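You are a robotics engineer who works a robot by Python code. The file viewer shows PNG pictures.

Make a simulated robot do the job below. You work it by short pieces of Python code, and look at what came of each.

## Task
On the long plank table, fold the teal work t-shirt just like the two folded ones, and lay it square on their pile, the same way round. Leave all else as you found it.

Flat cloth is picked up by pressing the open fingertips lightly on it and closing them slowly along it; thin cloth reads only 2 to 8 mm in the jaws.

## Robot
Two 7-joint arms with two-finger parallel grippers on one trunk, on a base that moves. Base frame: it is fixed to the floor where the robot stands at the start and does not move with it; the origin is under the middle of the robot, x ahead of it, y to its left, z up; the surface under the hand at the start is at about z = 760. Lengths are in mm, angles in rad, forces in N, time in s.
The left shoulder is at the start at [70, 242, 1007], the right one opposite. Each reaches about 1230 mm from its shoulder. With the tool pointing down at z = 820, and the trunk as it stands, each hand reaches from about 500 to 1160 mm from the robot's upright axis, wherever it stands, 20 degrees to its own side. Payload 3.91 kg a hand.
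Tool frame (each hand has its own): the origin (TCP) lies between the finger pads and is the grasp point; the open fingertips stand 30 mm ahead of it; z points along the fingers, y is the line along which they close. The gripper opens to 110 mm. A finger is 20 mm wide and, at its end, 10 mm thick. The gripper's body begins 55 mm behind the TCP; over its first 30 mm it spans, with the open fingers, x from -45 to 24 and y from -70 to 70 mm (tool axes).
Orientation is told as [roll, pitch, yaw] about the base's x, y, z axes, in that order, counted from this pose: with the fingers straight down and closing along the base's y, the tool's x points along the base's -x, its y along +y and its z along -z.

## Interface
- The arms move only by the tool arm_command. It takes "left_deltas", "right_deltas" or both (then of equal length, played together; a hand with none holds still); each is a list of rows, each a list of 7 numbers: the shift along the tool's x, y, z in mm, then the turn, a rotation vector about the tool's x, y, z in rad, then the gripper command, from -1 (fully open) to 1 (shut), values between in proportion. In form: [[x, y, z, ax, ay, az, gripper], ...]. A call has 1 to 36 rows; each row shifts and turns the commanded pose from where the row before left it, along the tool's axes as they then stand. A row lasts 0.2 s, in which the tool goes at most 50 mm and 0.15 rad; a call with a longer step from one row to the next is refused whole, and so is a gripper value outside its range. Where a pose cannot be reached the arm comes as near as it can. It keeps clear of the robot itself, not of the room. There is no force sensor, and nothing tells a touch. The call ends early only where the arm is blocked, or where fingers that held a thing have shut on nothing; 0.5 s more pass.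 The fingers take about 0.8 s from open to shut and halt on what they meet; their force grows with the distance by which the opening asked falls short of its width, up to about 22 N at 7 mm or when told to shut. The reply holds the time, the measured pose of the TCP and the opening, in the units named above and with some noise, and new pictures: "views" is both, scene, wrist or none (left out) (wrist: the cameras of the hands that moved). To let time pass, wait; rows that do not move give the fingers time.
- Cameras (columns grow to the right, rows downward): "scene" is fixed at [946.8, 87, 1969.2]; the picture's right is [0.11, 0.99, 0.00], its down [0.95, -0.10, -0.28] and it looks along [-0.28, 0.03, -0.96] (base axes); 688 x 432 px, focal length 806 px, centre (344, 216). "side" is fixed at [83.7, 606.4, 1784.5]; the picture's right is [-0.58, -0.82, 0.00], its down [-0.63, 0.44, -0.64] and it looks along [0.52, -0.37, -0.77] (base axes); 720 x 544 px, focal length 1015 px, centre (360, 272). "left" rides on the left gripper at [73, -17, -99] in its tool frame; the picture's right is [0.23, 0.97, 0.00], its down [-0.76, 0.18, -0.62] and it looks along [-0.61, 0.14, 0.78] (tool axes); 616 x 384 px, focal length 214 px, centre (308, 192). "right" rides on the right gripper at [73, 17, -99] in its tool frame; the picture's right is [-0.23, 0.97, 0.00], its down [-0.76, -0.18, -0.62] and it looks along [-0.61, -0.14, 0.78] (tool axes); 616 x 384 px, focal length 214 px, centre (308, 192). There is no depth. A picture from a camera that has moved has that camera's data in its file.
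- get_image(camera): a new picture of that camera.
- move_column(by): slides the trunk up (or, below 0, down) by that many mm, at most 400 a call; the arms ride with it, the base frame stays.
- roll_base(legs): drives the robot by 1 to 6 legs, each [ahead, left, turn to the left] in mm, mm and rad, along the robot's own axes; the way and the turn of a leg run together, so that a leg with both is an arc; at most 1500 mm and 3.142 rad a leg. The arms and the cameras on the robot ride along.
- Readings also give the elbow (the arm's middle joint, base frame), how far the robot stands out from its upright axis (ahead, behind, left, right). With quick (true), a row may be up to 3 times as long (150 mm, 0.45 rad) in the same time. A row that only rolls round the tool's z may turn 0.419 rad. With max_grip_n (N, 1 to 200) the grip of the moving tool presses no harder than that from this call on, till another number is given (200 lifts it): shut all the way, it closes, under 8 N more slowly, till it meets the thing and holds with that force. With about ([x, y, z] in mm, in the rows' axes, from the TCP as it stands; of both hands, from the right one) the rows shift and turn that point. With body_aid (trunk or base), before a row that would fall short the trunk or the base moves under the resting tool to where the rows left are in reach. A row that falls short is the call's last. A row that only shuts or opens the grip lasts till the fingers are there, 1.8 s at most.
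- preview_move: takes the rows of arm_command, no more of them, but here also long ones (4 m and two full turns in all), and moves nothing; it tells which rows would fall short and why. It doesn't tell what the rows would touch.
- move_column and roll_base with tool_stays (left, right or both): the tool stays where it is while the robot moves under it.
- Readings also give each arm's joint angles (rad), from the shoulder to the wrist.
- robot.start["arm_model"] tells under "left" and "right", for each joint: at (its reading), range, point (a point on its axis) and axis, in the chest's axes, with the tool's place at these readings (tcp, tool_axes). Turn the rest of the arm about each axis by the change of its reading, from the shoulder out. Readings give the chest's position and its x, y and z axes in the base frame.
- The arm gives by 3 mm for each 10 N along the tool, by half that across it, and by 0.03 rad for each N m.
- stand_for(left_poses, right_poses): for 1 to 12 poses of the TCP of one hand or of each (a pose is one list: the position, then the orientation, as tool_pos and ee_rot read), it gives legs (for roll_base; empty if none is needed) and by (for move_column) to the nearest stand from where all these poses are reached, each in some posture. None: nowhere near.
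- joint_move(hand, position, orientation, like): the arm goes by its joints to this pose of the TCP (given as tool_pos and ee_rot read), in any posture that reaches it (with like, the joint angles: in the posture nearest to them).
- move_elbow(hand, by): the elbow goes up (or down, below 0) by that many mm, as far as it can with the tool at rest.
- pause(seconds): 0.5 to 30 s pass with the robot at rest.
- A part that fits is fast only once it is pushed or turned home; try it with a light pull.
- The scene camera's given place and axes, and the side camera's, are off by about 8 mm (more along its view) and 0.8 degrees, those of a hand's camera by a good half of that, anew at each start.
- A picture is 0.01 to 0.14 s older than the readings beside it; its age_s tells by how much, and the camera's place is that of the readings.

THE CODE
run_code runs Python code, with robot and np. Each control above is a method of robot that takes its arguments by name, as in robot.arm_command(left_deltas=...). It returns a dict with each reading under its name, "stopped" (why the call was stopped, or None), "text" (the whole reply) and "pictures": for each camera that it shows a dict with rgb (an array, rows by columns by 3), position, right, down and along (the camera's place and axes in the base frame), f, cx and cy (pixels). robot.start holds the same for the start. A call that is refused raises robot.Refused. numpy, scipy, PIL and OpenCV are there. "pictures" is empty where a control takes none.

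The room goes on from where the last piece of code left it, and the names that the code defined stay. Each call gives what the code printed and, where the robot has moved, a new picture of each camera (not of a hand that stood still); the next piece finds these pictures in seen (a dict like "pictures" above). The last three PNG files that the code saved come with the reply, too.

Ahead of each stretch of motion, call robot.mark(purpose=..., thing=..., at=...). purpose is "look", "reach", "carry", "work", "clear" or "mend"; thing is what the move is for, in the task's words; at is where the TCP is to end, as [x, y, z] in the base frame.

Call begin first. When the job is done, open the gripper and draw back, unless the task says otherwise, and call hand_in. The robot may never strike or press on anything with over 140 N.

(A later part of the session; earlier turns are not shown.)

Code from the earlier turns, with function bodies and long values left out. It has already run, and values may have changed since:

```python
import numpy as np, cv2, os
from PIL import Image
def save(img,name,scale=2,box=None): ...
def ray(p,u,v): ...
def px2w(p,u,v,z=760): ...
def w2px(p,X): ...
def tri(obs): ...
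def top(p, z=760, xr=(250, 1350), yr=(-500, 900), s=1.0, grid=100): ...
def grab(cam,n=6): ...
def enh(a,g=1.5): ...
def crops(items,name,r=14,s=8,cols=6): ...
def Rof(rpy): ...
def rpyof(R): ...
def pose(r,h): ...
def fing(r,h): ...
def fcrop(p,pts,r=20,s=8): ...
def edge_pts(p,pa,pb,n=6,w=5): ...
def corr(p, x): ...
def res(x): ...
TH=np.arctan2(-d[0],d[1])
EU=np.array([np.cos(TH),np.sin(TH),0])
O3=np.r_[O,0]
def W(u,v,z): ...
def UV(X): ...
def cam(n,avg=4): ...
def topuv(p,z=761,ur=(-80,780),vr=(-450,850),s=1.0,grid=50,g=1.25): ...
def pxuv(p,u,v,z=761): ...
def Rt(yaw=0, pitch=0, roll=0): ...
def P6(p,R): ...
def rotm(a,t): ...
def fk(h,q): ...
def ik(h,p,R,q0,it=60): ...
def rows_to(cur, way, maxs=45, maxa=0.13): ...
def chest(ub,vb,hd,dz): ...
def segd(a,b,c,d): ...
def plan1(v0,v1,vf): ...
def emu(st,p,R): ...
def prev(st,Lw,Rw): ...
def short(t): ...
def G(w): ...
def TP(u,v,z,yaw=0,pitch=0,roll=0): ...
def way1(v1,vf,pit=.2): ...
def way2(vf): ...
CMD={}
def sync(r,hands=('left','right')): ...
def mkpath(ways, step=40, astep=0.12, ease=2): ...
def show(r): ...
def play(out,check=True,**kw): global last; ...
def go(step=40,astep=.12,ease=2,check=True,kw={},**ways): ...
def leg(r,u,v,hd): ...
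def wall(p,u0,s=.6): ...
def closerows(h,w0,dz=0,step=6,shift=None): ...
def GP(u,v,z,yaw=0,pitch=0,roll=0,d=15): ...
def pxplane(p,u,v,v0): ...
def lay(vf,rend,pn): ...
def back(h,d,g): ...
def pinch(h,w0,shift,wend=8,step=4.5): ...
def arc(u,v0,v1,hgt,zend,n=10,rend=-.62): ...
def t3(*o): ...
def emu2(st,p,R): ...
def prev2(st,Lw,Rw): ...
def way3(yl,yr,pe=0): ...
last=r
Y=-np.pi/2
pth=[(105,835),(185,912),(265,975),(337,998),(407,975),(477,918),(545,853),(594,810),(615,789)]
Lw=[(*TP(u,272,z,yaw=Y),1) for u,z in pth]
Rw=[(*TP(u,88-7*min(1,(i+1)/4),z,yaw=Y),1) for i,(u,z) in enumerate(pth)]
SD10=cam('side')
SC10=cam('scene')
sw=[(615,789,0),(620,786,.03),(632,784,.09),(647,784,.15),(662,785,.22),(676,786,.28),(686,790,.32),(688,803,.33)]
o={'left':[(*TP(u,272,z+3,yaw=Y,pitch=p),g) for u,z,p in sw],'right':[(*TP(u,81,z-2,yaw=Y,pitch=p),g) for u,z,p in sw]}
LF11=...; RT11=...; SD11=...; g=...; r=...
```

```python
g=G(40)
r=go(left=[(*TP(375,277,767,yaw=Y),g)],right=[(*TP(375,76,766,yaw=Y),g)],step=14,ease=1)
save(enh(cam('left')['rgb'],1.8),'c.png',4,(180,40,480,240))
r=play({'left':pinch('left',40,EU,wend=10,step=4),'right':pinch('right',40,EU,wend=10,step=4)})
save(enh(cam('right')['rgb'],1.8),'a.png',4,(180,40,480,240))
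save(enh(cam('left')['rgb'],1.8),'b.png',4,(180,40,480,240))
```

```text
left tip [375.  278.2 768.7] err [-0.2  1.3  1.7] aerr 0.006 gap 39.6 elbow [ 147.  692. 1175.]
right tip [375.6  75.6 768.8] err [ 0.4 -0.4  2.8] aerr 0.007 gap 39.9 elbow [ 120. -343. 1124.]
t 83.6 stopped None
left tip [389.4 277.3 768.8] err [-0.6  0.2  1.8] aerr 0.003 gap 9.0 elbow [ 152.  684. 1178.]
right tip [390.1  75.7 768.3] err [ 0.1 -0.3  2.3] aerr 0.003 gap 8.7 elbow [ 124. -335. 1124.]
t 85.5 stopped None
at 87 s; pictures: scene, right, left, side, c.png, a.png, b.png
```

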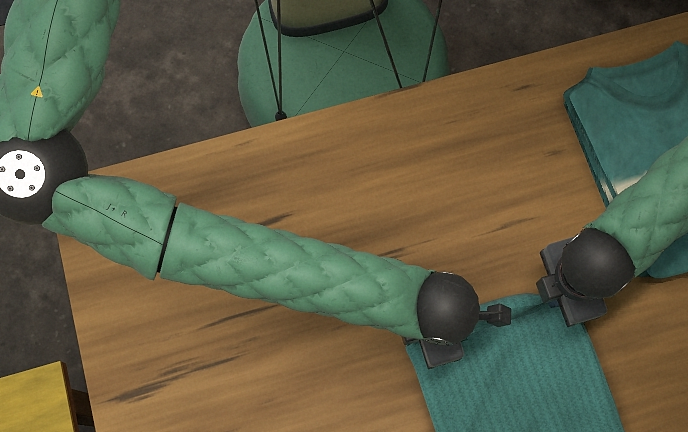

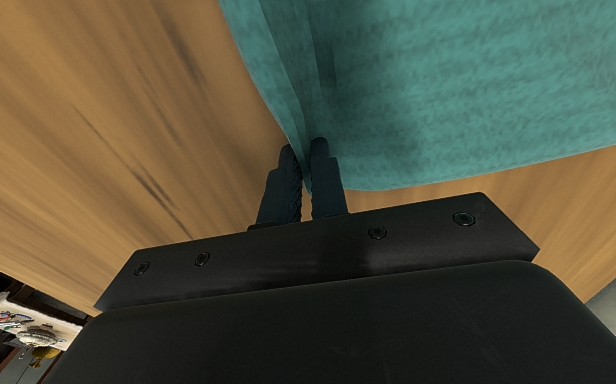

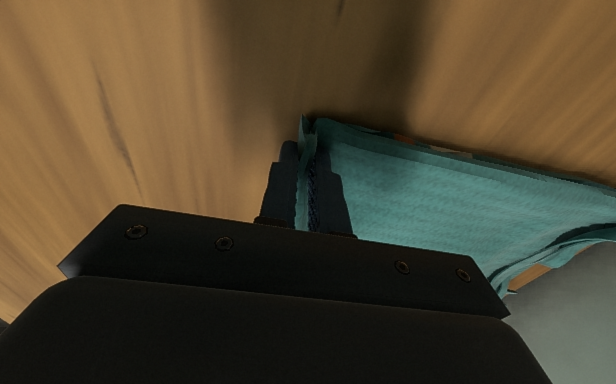

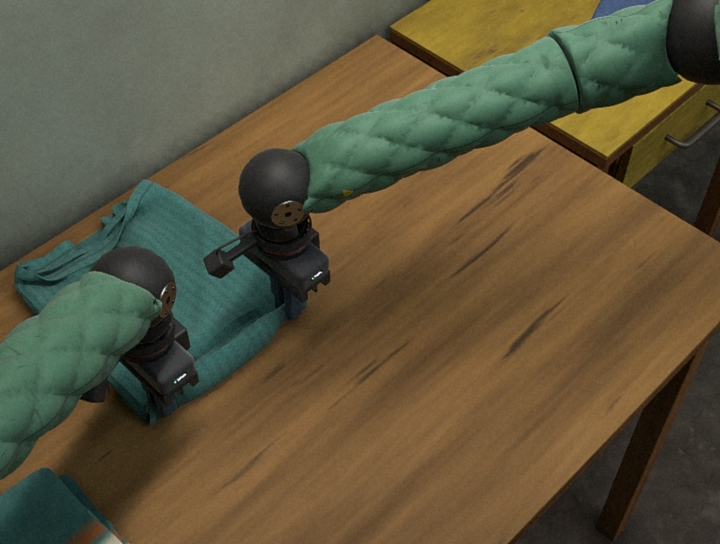

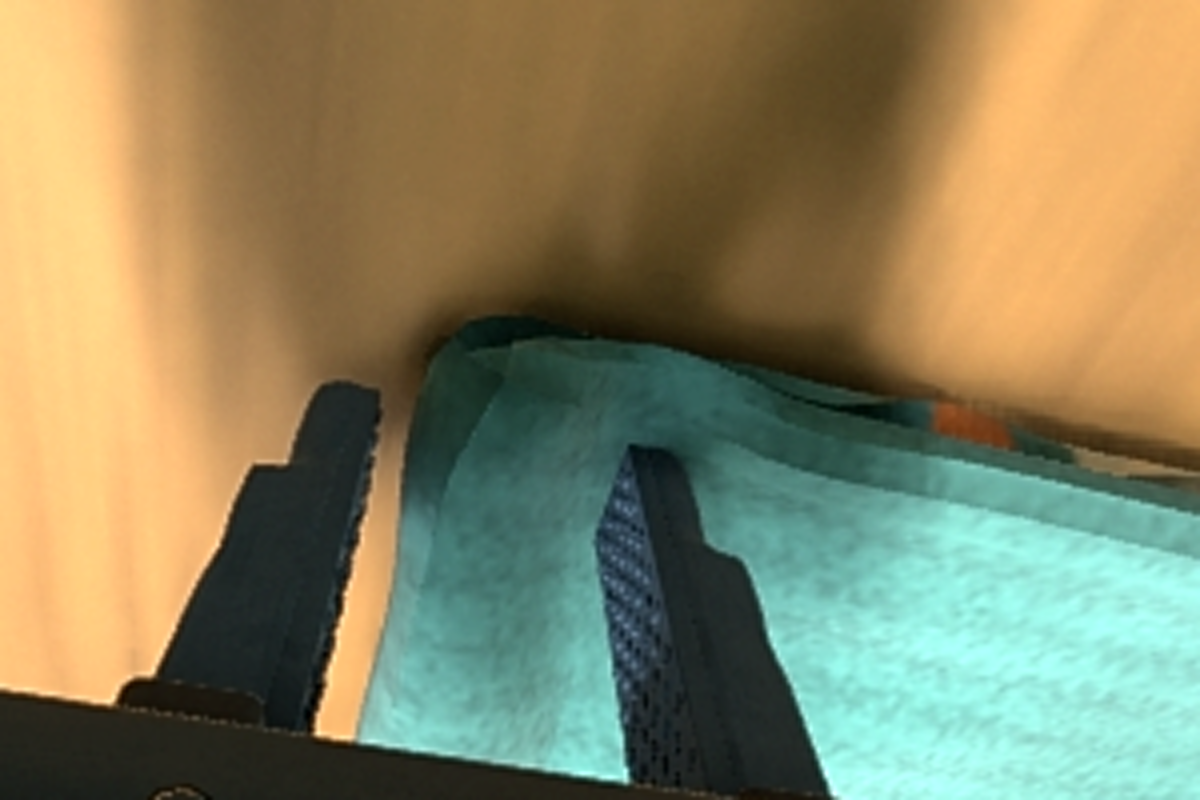

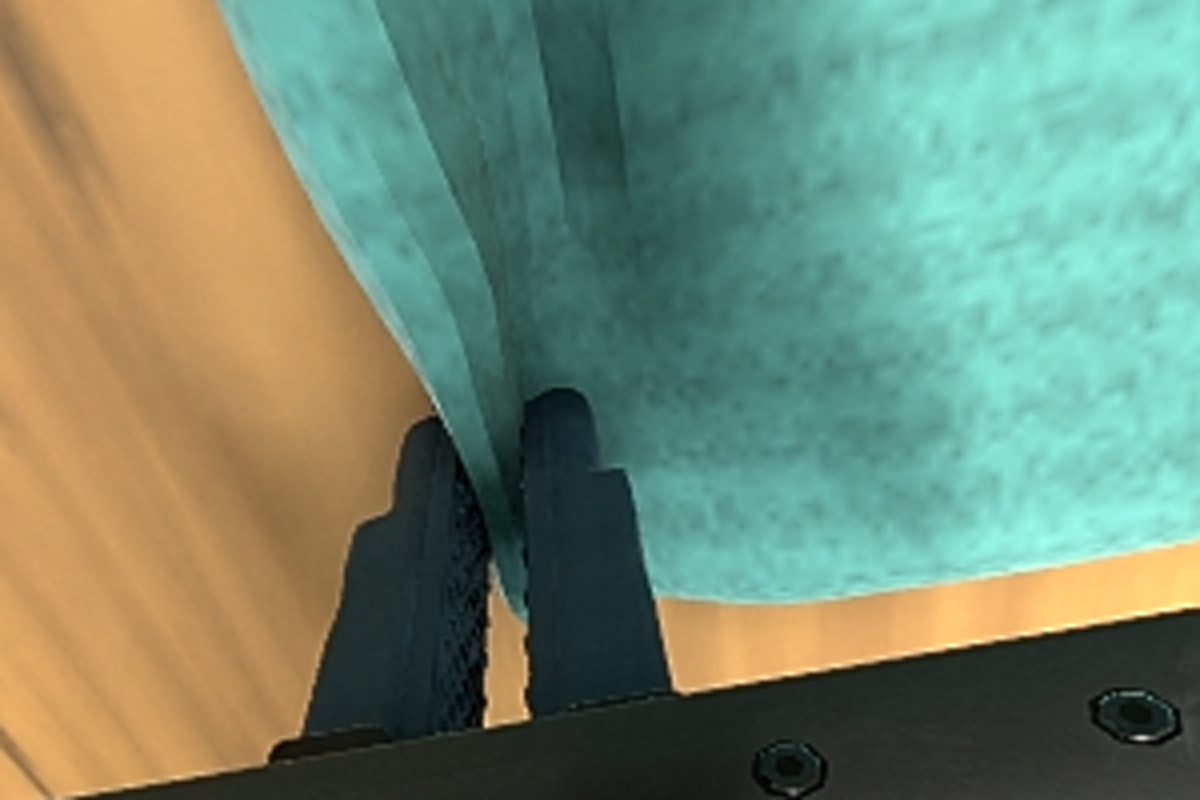

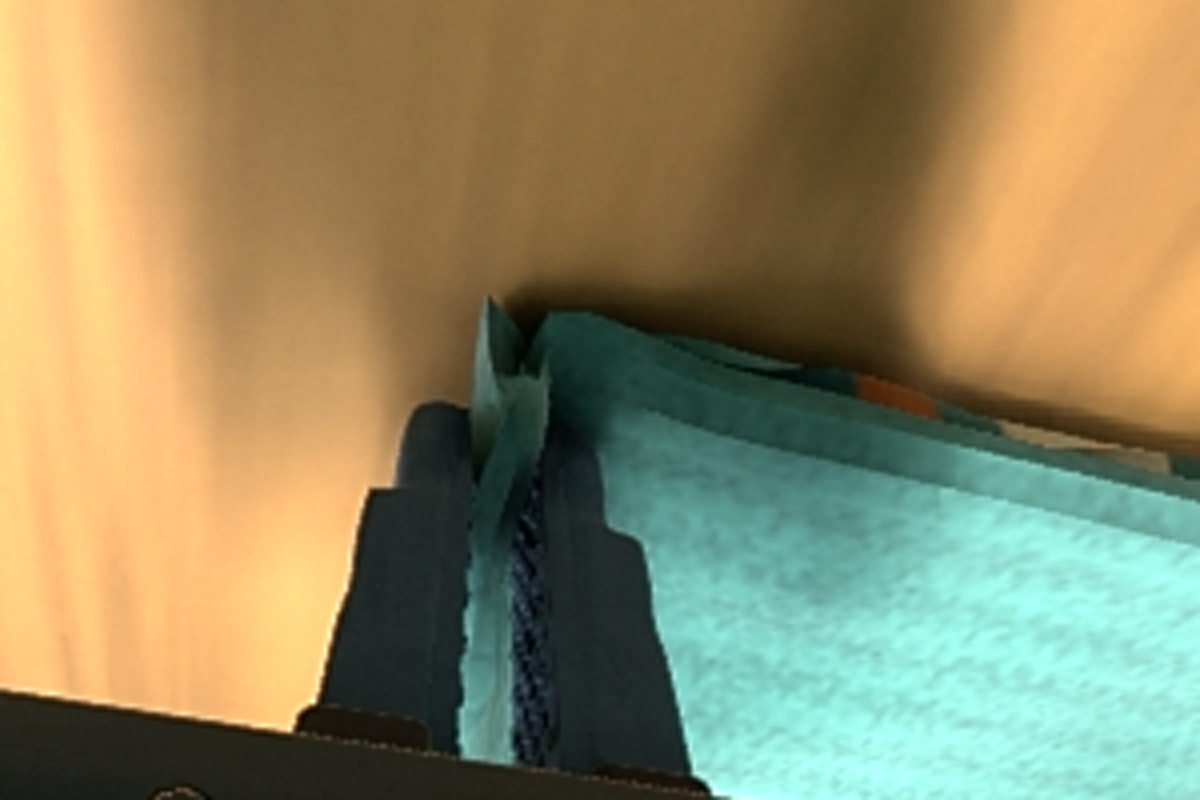

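```python
pth=[(388,860),(370,1000),(325,1110),(250,1155),(160,1162)]
Lw=[(*TP(u,277+min(i+1,2)*1.0,z,yaw=Y),1) for i,(u,z) in enumerate(pth)]
Rw=[(*TP(u,76-min(i+1,2)*1.0,z,yaw=Y),1) for i,(u,z) in enumerate(pth)]
robot.mark(purpose='carry',thing='folded teal work t-shirt',at=[float(a) for a in TP(395,548,815)[0]])
r=go(left=Lw,right=Rw,step=28,ease=5)
```

```text
left tip [ 158.9  279.5 1160.8] err [-1.   0.4 -1.2] aerr 0.004 gap 8.7 elbow [ 101.  777. 1372.]
right tip [ 159.4   73.8 1162.2] err [-0.5 -0.2  0.2] aerr 0.003 gap 8.4 elbow [ 102. -418. 1304.]
t 92.7 stopped None
at 93 s; pictures: scene, right, left, side
```

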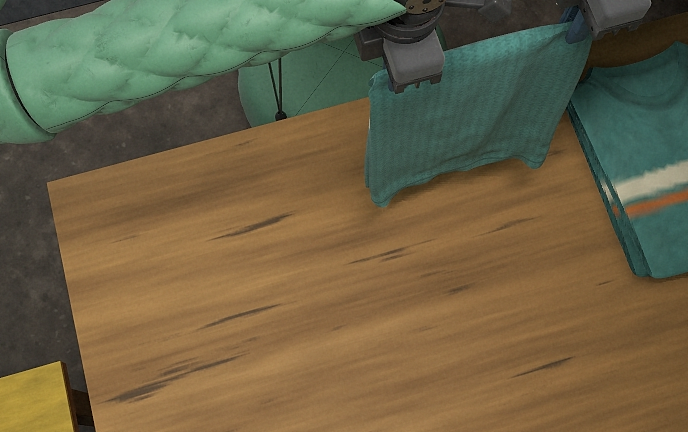

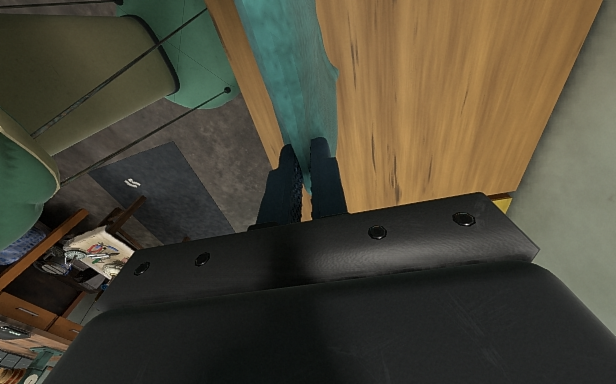

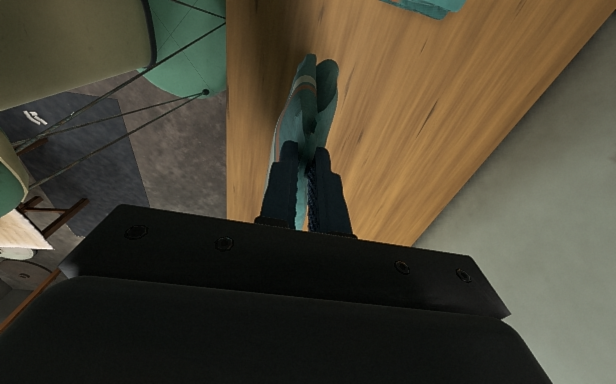

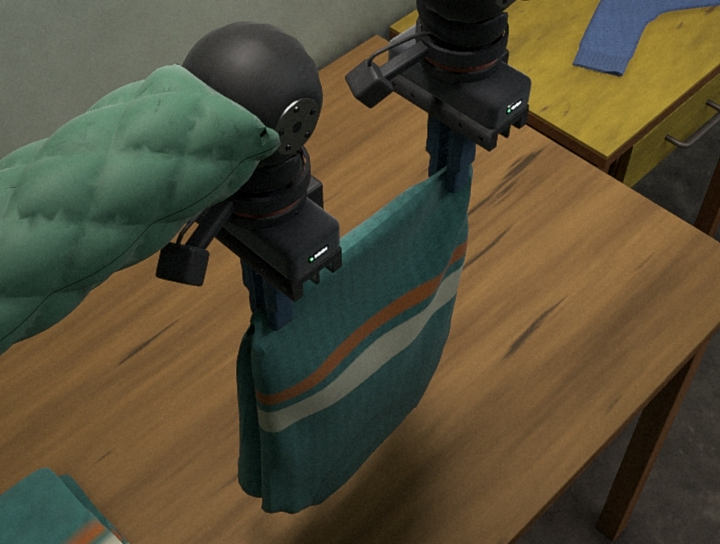

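```python
SD12=cam('side');SC12=cam('scene');LF12=cam('left')
save(enh(SD12['rgb'],2),'a.png',3,(200,150,520,544))
save(enh(SC12['rgb'],1.7),'b.png',4,(340,0,688,290))
def pxu(p,u,v,u0):
    o,d=ray(p,u,v);t=(u0-(o-O3)@EU)/(d@EU);return np.round(UV(o+t*d),1)
for nm,p,uv in[('sc hemR',SC12,(383,207)),('sc hemL',SC12,(535,169)),('sc mid',SC12,(455,170))]:
    print(nm,[pxu(p,*uv,u0) for u0 in(160,175,190)])
for nm,uv in[('sd L corner',(265,511)),('sd L hem',(245,493)),('orange L',(259,401)),('orange R',(467,246))]:
    print(nm,[pxu(SD12,*uv,u0) for u0 in(145,160,175)])
```

```text
sc hemR [array([160. ,  85.6, 687.5]), array([175. ,  78.4, 739.6]), array([190. ,  71.2, 791.8])]
sc hemL [array([160. , 358.7, 662. ]), array([175. , 340.3, 715.1]), array([190. , 321.8, 768.3])]
sc mid [array([160. , 198. , 779.4]), array([175. , 186.2, 827.7]), array([190. , 174.3, 876. ])]
sd L corner [array([145. , 323. , 907.4]), array([160. , 312.7, 871.7]), array([175. , 302.5, 836. ])]
sd L hem [array([145. , 341.4, 968.3]), array([160. , 331.9, 935.1]), array([175. , 322.4, 901.9])]
orange L [array([ 145. ,  313.6, 1088.2]), array([ 160. ,  302.9, 1059.8]), array([ 175. ,  292.3, 1031.5])]
orange R [array([ 145. ,   53.8, 1069.9]), array([ 160. ,   32.7, 1040.8]), array([ 175. ,   11.5, 1011.7])]
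at 97 s; pictures: a.png, b.png
```

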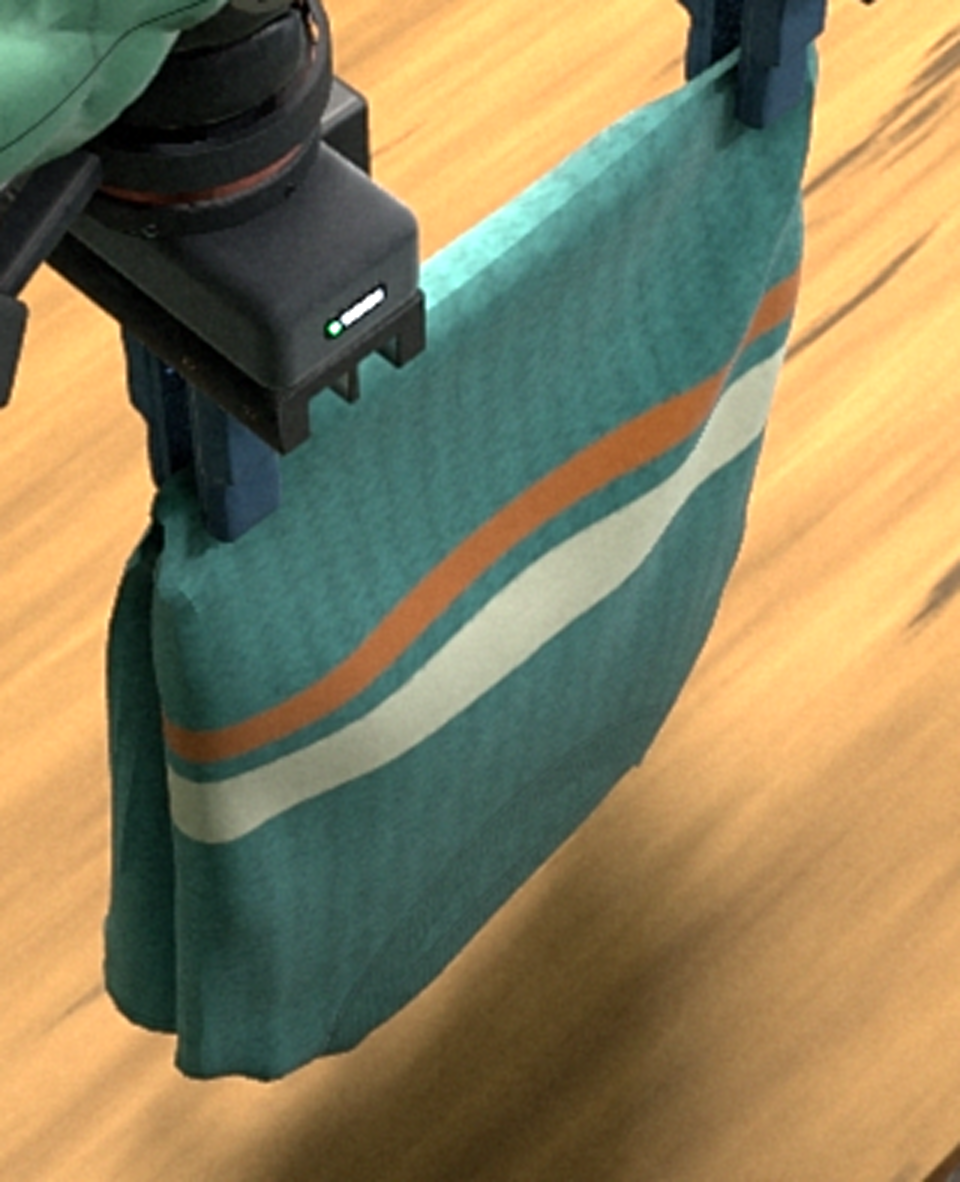

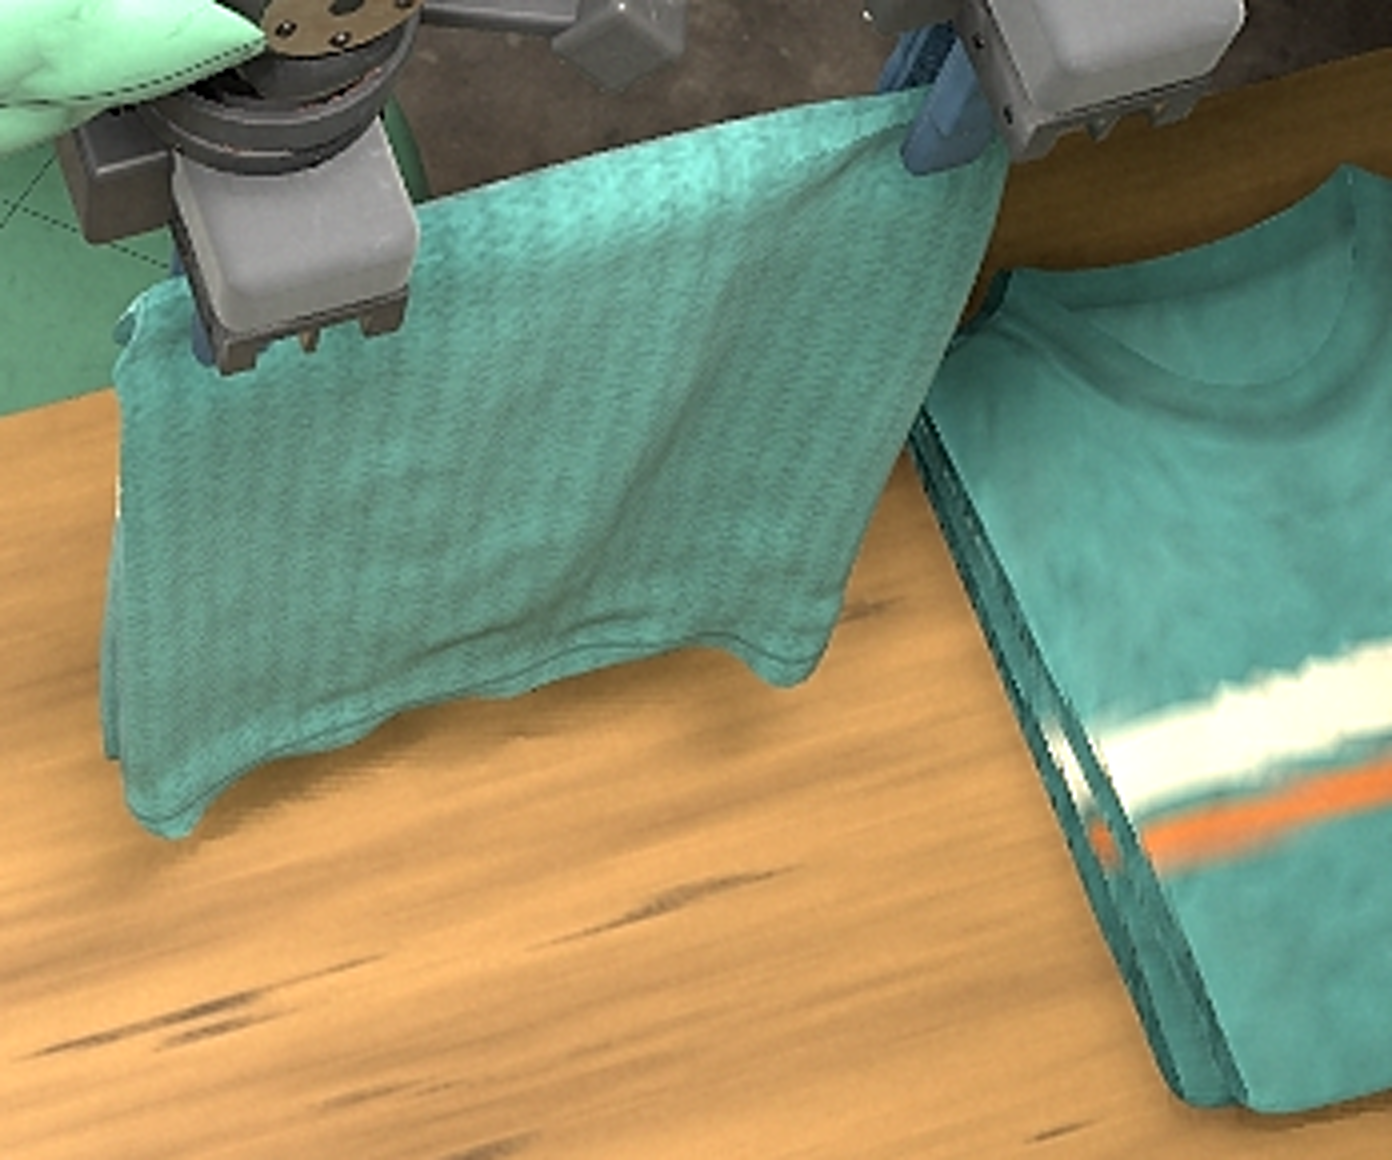

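```python
r=go(left=[(*TP(88,279,1185,yaw=Y),1)],right=[(*TP(92,74,1185,yaw=Y),1)],step=16,ease=3)
x_,y_,h_=last['robot x, y, heading'];b=UV([x_,y_]);print(b)
lg=leg(last,b[0]-72,b[1]+364,h_-TH);print(lg)
r=robot.roll_base(legs=[lg]);last=r;sync(r);show(r);print(r['text'])
```

```text
left tip [  86.5  279.4 1184.6] err [-1.4  0.3 -0.4] aerr 0.004 gap 8.7 elbow [  95.  779. 1394.]
right tip [  91.2   74.2 1185.3] err [-0.8  0.1  0.3] aerr 0.003 gap 8.4 elbow [ 102. -419. 1324.]
t 99.4 stopped None
[-376.47352004  180.46977129    0.        ]
[-74.48607388542628, 363.4994151262624, 0.0]
left tip [  18.4  641.  1184.4] err [0. 0. 0.] aerr 0.0 gap 8.7 elbow [  26. 1142. 1394.]
right tip [  22.6  435.6 1184.5] err [0. 0. 0.] aerr 0.0 gap 8.4 elbow [  34.  -55. 1324.]
t 102.2 stopped None
t: 102.2
left_tool_pos: [312.1, 713.4, 1214.4]
left_ee_rot: [-0.002, 0.005, -1.391]
left_finger_gap: 8.7
left_joint angles: [1.78, 0.794, -1.518, 2.464, 1.815, -1.587, 0.112]
left_elbow: [230.0, 1208.0, 1394.0]
right_tool_pos: [352.9, 512.2, 1214.5]
right_ee_rot: [0.0, 0.0, -1.391]
right_finger_gap: 8.4
right_joint angles: [1.588, 0.773, -1.319, 2.454, -1.367, 1.73, 0.12]
right_elbow: [452.0, 32.0, 1324.0]
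trunk travel left (down, up): [-753.0, 187.0]
robot x, y, heading: [-125.3, 534.2, 0.172]
stands out: [580.0, 270.0, 680.0, 680.0]
chest position: [-113.8, 534.2, 1306.9]
chest axes: [[0.9849, 0.1726, -0.0089], [-0.1726, 0.985, 0.0016], [0.0091, 0.0, 1.0]]
at 102 s; pictures: scene, right, left, side
```

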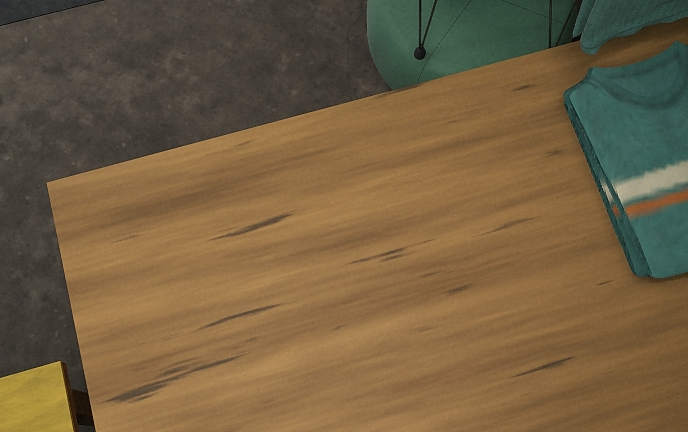

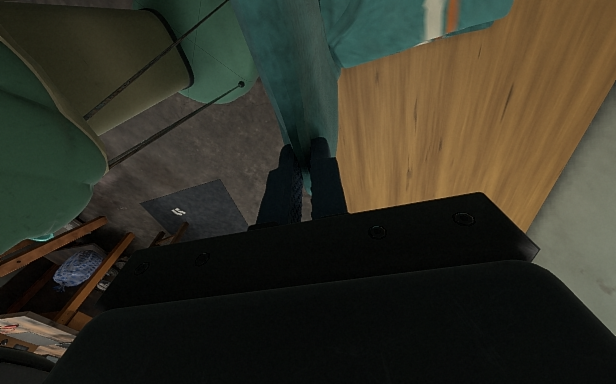

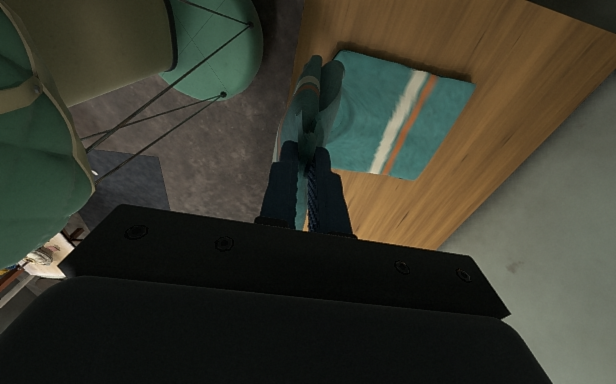

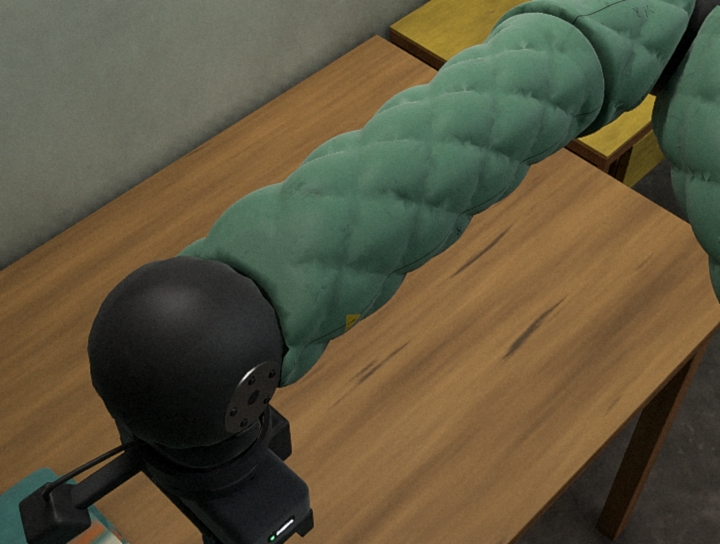

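```python
LF13=cam('left');RT13=cam('right');SC13=cam('scene')
Image.fromarray(np.hstack([topuv(LF13,795,(0,450),(370,720),1.8),topuv(RT13,795,(0,450),(370,720),1.8),topuv(SC13,795,(0,450),(370,720),1.8)])).save('a.png')
save(enh(LF13['rgb'],1.8),'b.png',5,(250,30,500,200))
def laypath(pts,hw=102.8,psi=.03):
    L=[];R=[]
    for u,v,z,p in pts:
        L.append((*TP(u-hw*psi,v+hw,z,yaw=Y+psi,pitch=p),1));R.append((*TP(u+hw*psi,v-hw,z,yaw=Y+psi,pitch=p),1))
    return L,R
pts=[(20,540,1140,0),(30,540,1104,0),(70,541,1084,-.04),(145,543,1048,-.12),(222,545,998,-.22),(298,547,926,-.36),(360,549,860,-.5),(390,550,822,-.58)]
L,R=laypath(pts);L2,R2=laypath(pts+[(400,550,818,-.6),(435,550,850,-.55),(440,550,900,-.4)])
o=mkpath({'left':L2,'right':R2},step=40)
print(robot.preview_move(**{h+'_deltas':rows_to(CMD[h][:2],o[h]) for h in o})['text'])
```

```text
every row is in reach
at 104 s; pictures: scene, side, a.png, b.png
```

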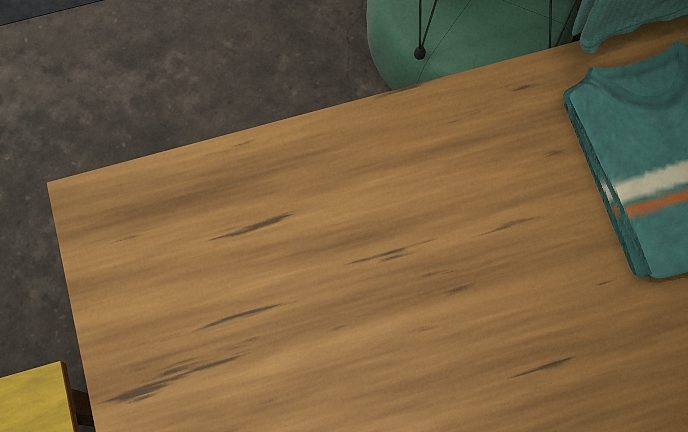

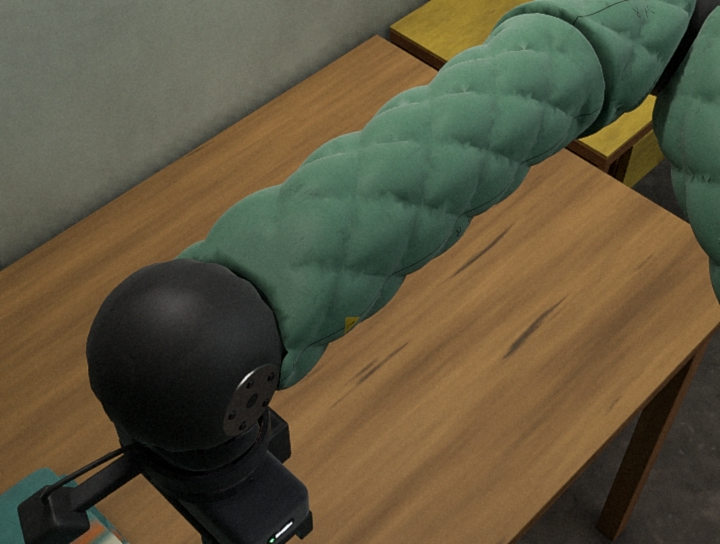

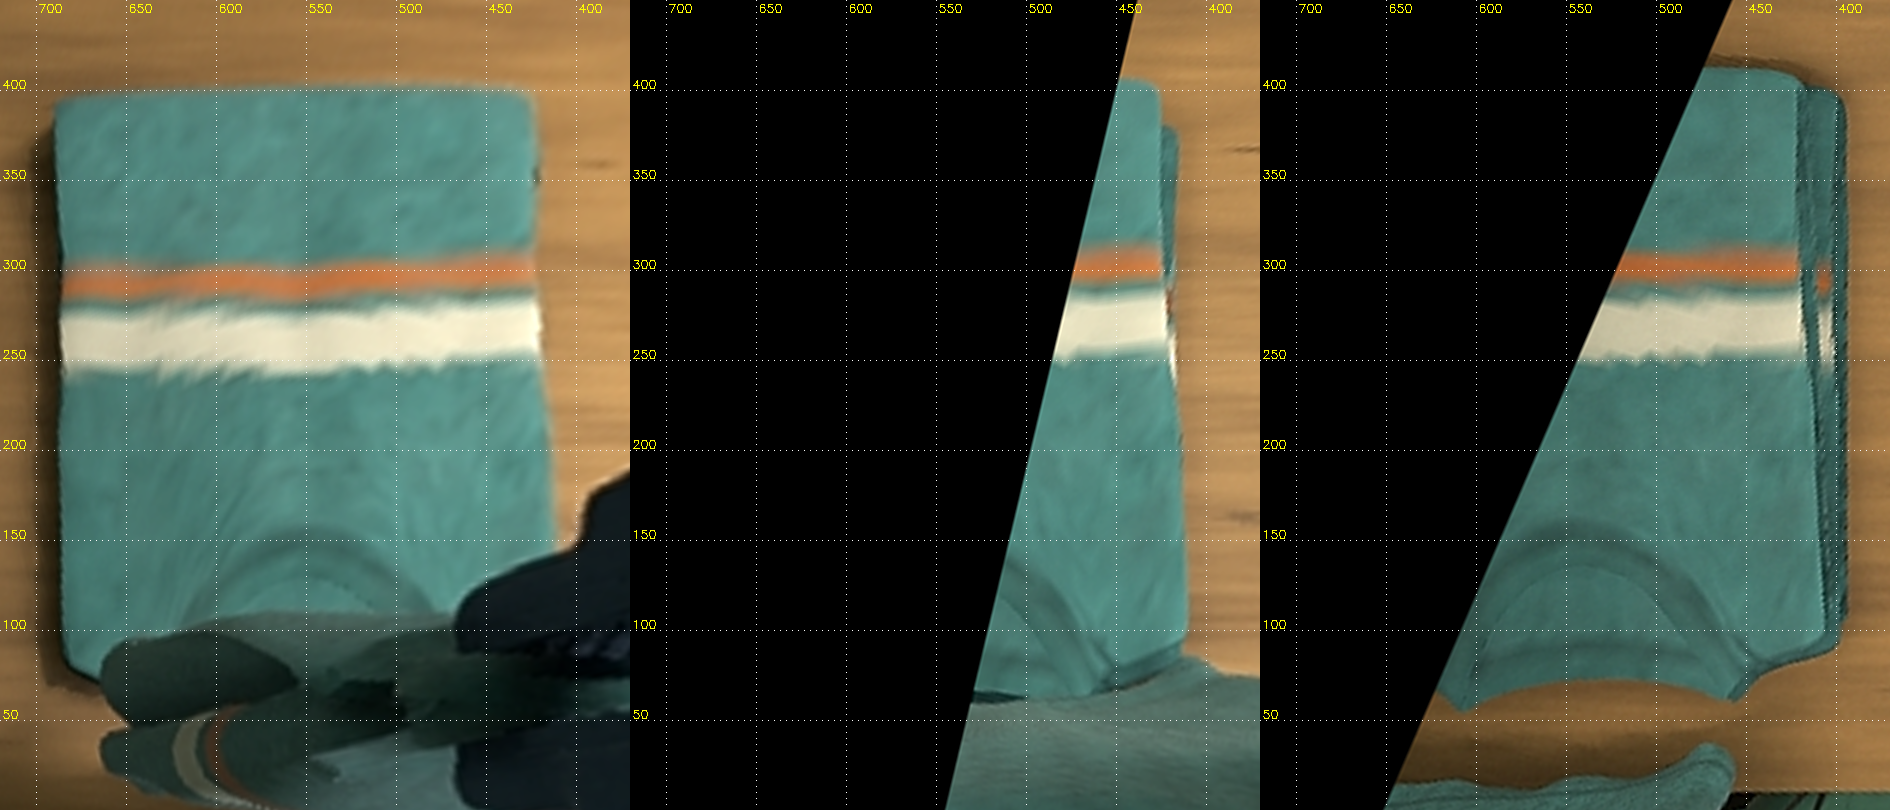

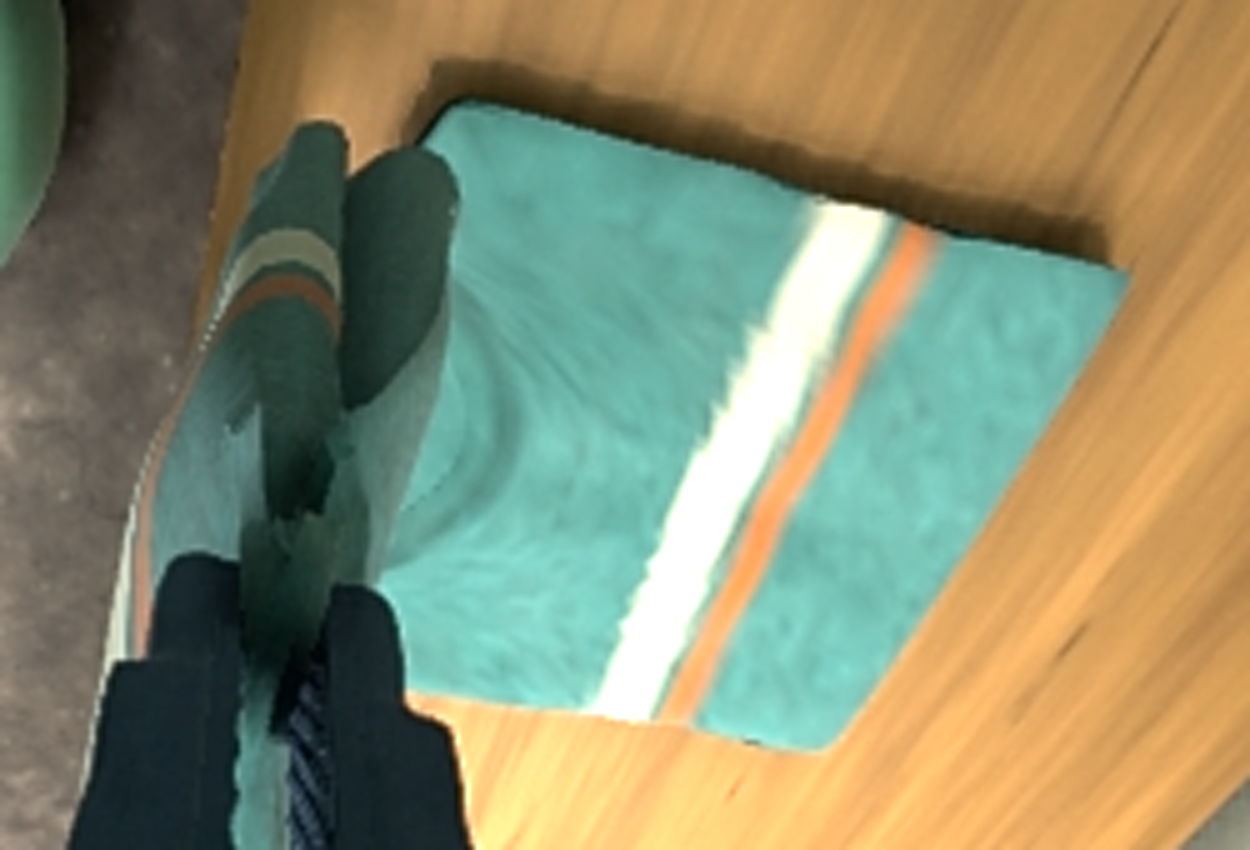

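```python
pts=[(20,543,1140,0),(30,544,1104,0),(70,545,1084,-.04),(145,546,1048,-.12),(222,548,998,-.22),(298,550,926,-.36),(358,552,860,-.5),(385,553,824,-.58)]
L,R=laypath(pts,psi=.026)
r=go(left=L,right=R,step=22,ease=4)
LF14=cam('left');RT14=cam('right');SC14=cam('scene');SD14=cam('side')
Image.fromarray(np.hstack([topuv(LF14,812,(0,450),(370,720),1.8),topuv(RT14,812,(0,450),(370,720),1.8),topuv(SC14,812,(0,450),(370,720),1.8)])).save('a.png')
save(enh(SC14['rgb'],1.5),'b.png',5,(530,20,688,300))
```

```text
left tip [382.6 657.  824.2] err [0.1 1.3 0.3] aerr 0.007 gap 8.4 elbow [ 123.  961. 1178.]
right tip [387.2 450.8 824.5] err [-0.5  0.8  0.5] aerr 0.006 gap 8.4 elbow [ 116.  146. 1140.]
t 110.0 stopped None
at 112 s; pictures: scene, right, left, side, a.png, b.png
```

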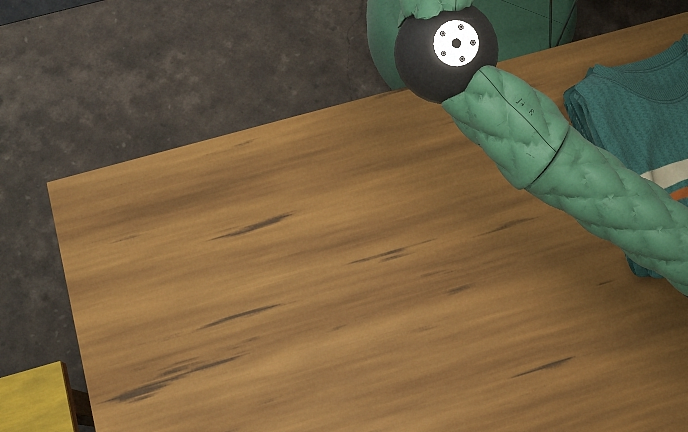

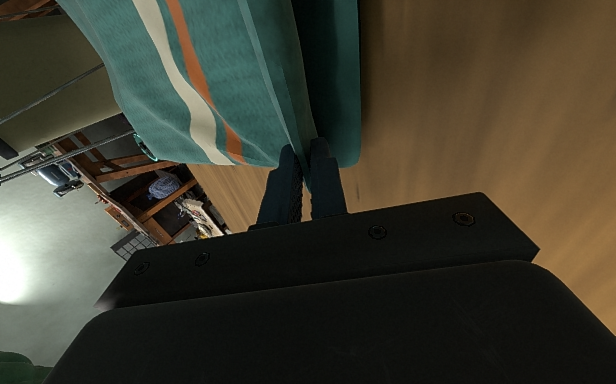

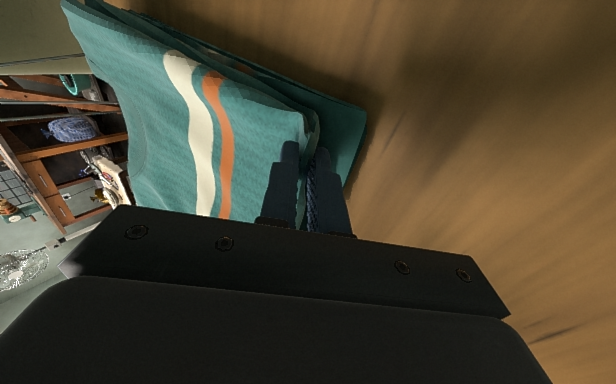

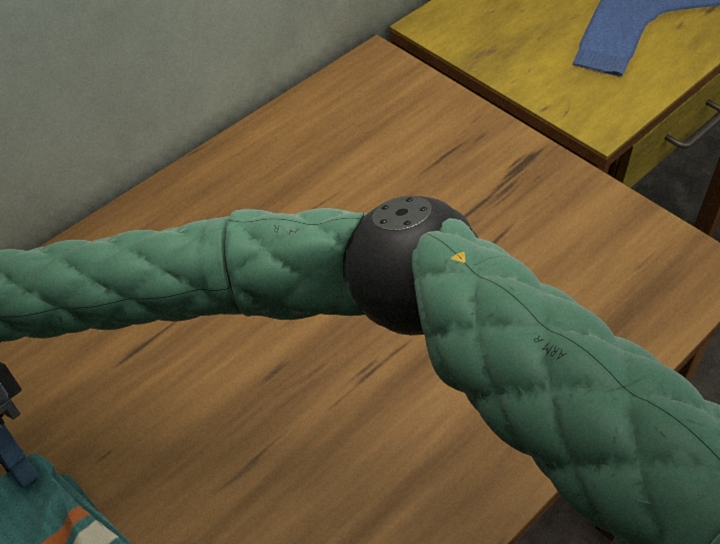

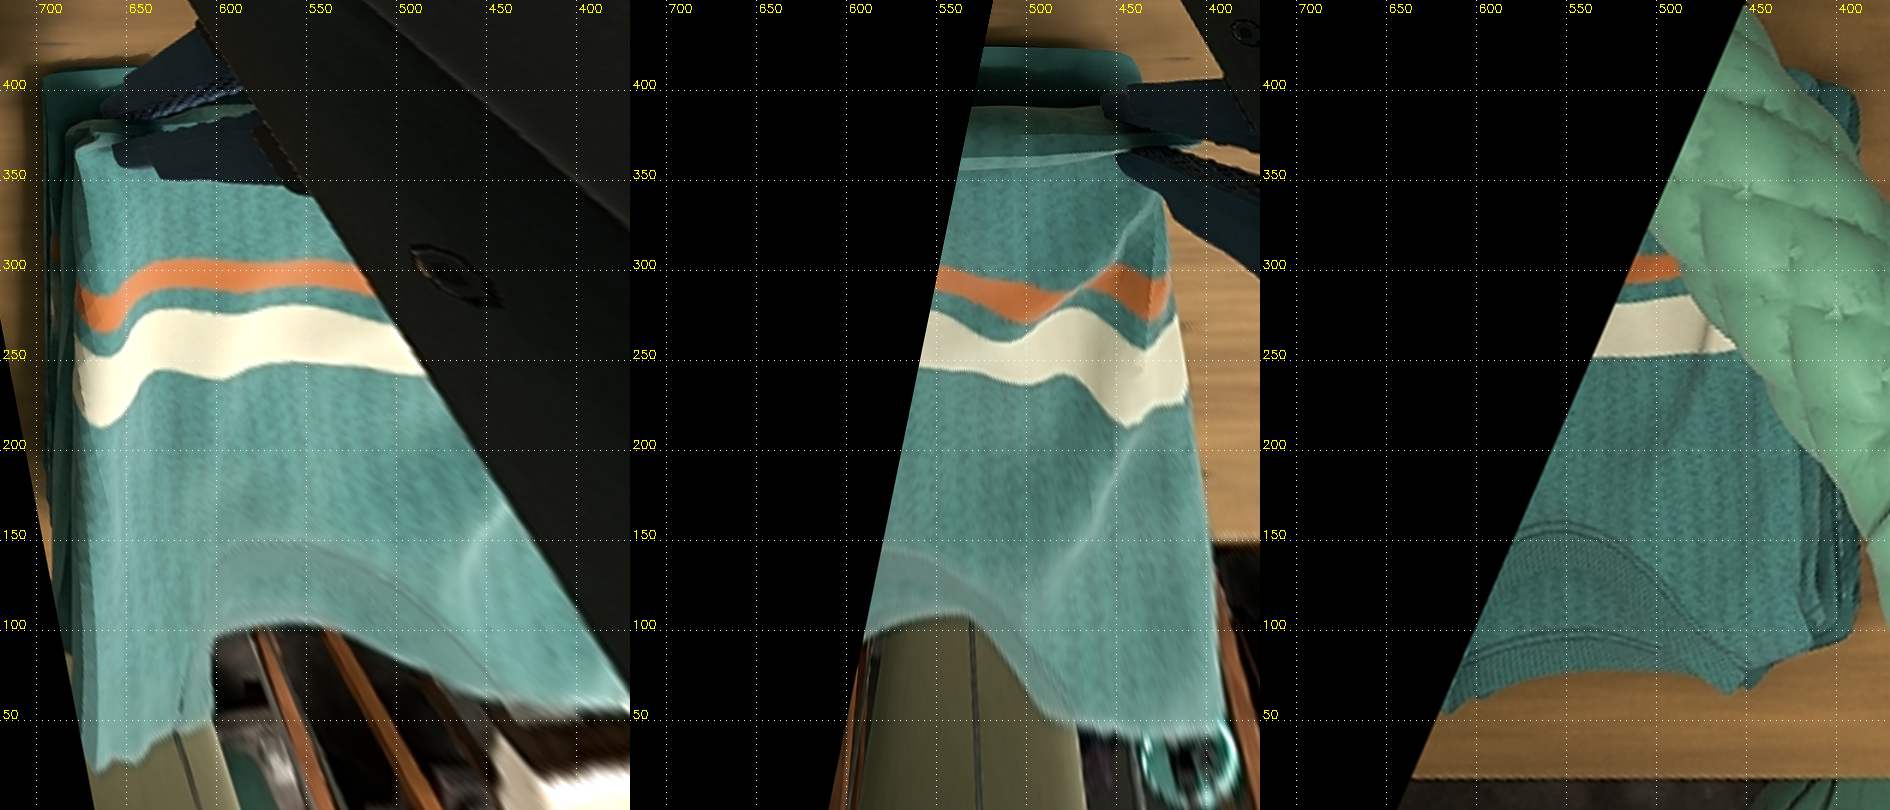

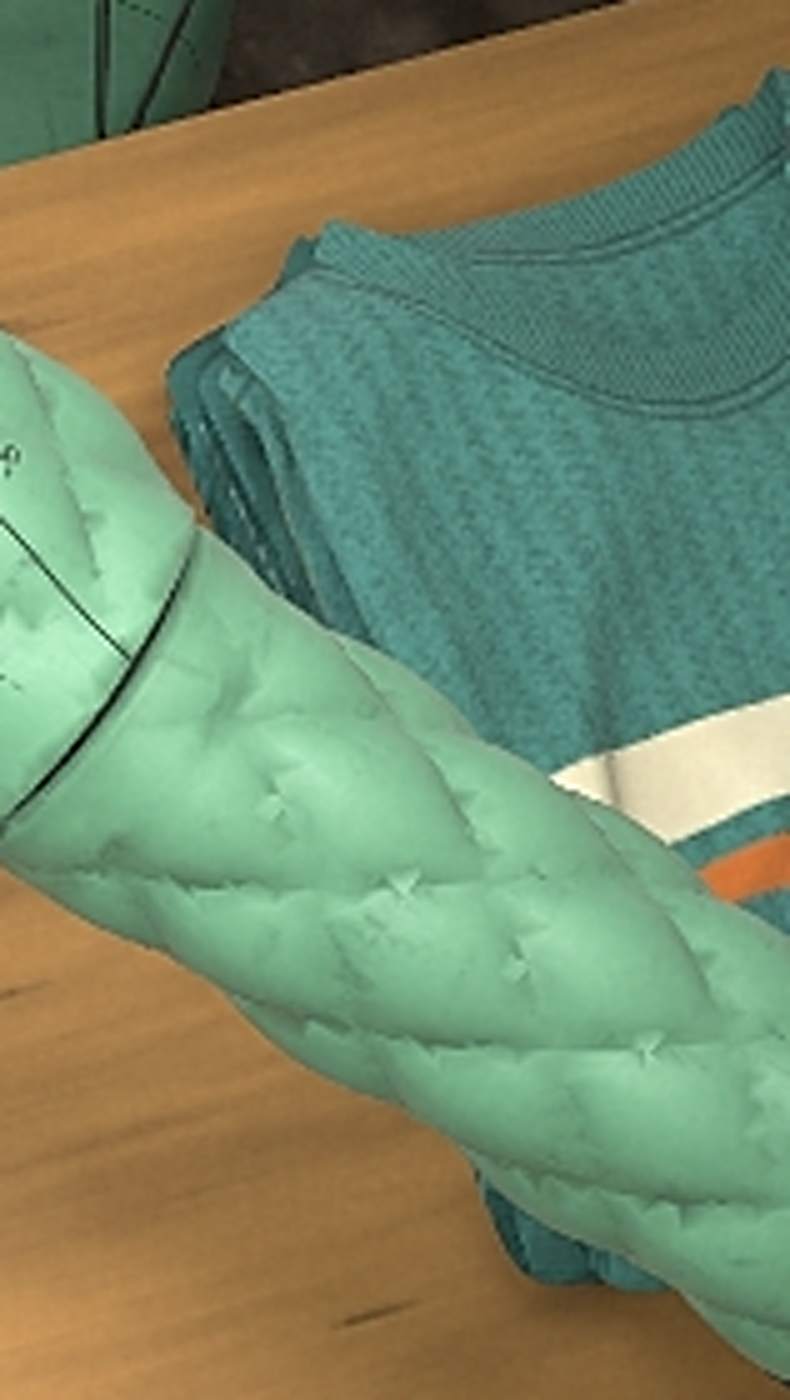

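```python
def rowset(pts,g):
    L,R=laypath(pts,psi=.026);return {'left':[(p,Rm,gg) for (p,Rm,_),gg in zip(L,g)],'right':[(p,Rm,gg) for (p,Rm,_),gg in zip(R,g)]}
r=play(rowset([(387,553,821,-.6),(389,553,818,-.62)],[1,1]))
robot.mark(purpose='clear',thing='folded teal work t-shirt',at=[float(a) for a in TP(200,553,1050)[0]])
g=G(30)
r=play(rowset([(389,553,818,-.62),(394,553,822,-.62),(405,553,831,-.62),(419,553,845,-.6),(430,553,865,-.55)],[g]*5))
LF15=cam('left');RT15=cam('right')
save(enh(LF15['rgb'],1.6),'a.png',2.2);save(enh(RT15['rgb'],1.6),'b.png',2.2)
```

```text
left tip [387.2 657.2 817.6] err [ 0.7  1.5 -0.3] aerr 0.006 gap 8.4 elbow [ 126.  947. 1171.]
right tip [392.3 451.3 818.6] err [0.5 1.2 0.7] aerr 0.007 gap 8.4 elbow [ 119.  161. 1136.]
t 116.2 stopped None
left tip [427.7 657.7 865.6] err [0.4 1.9 0.6] aerr 0.002 gap 30.3 elbow [ 136.  937. 1199.]
right tip [433.  450.5 865.9] err [0.3 0.4 0.9] aerr 0.007 gap 30.3 elbow [ 131.  173. 1166.]
t 122.7 stopped None
at 123 s; pictures: scene, right, left, side, a.png, b.png
```

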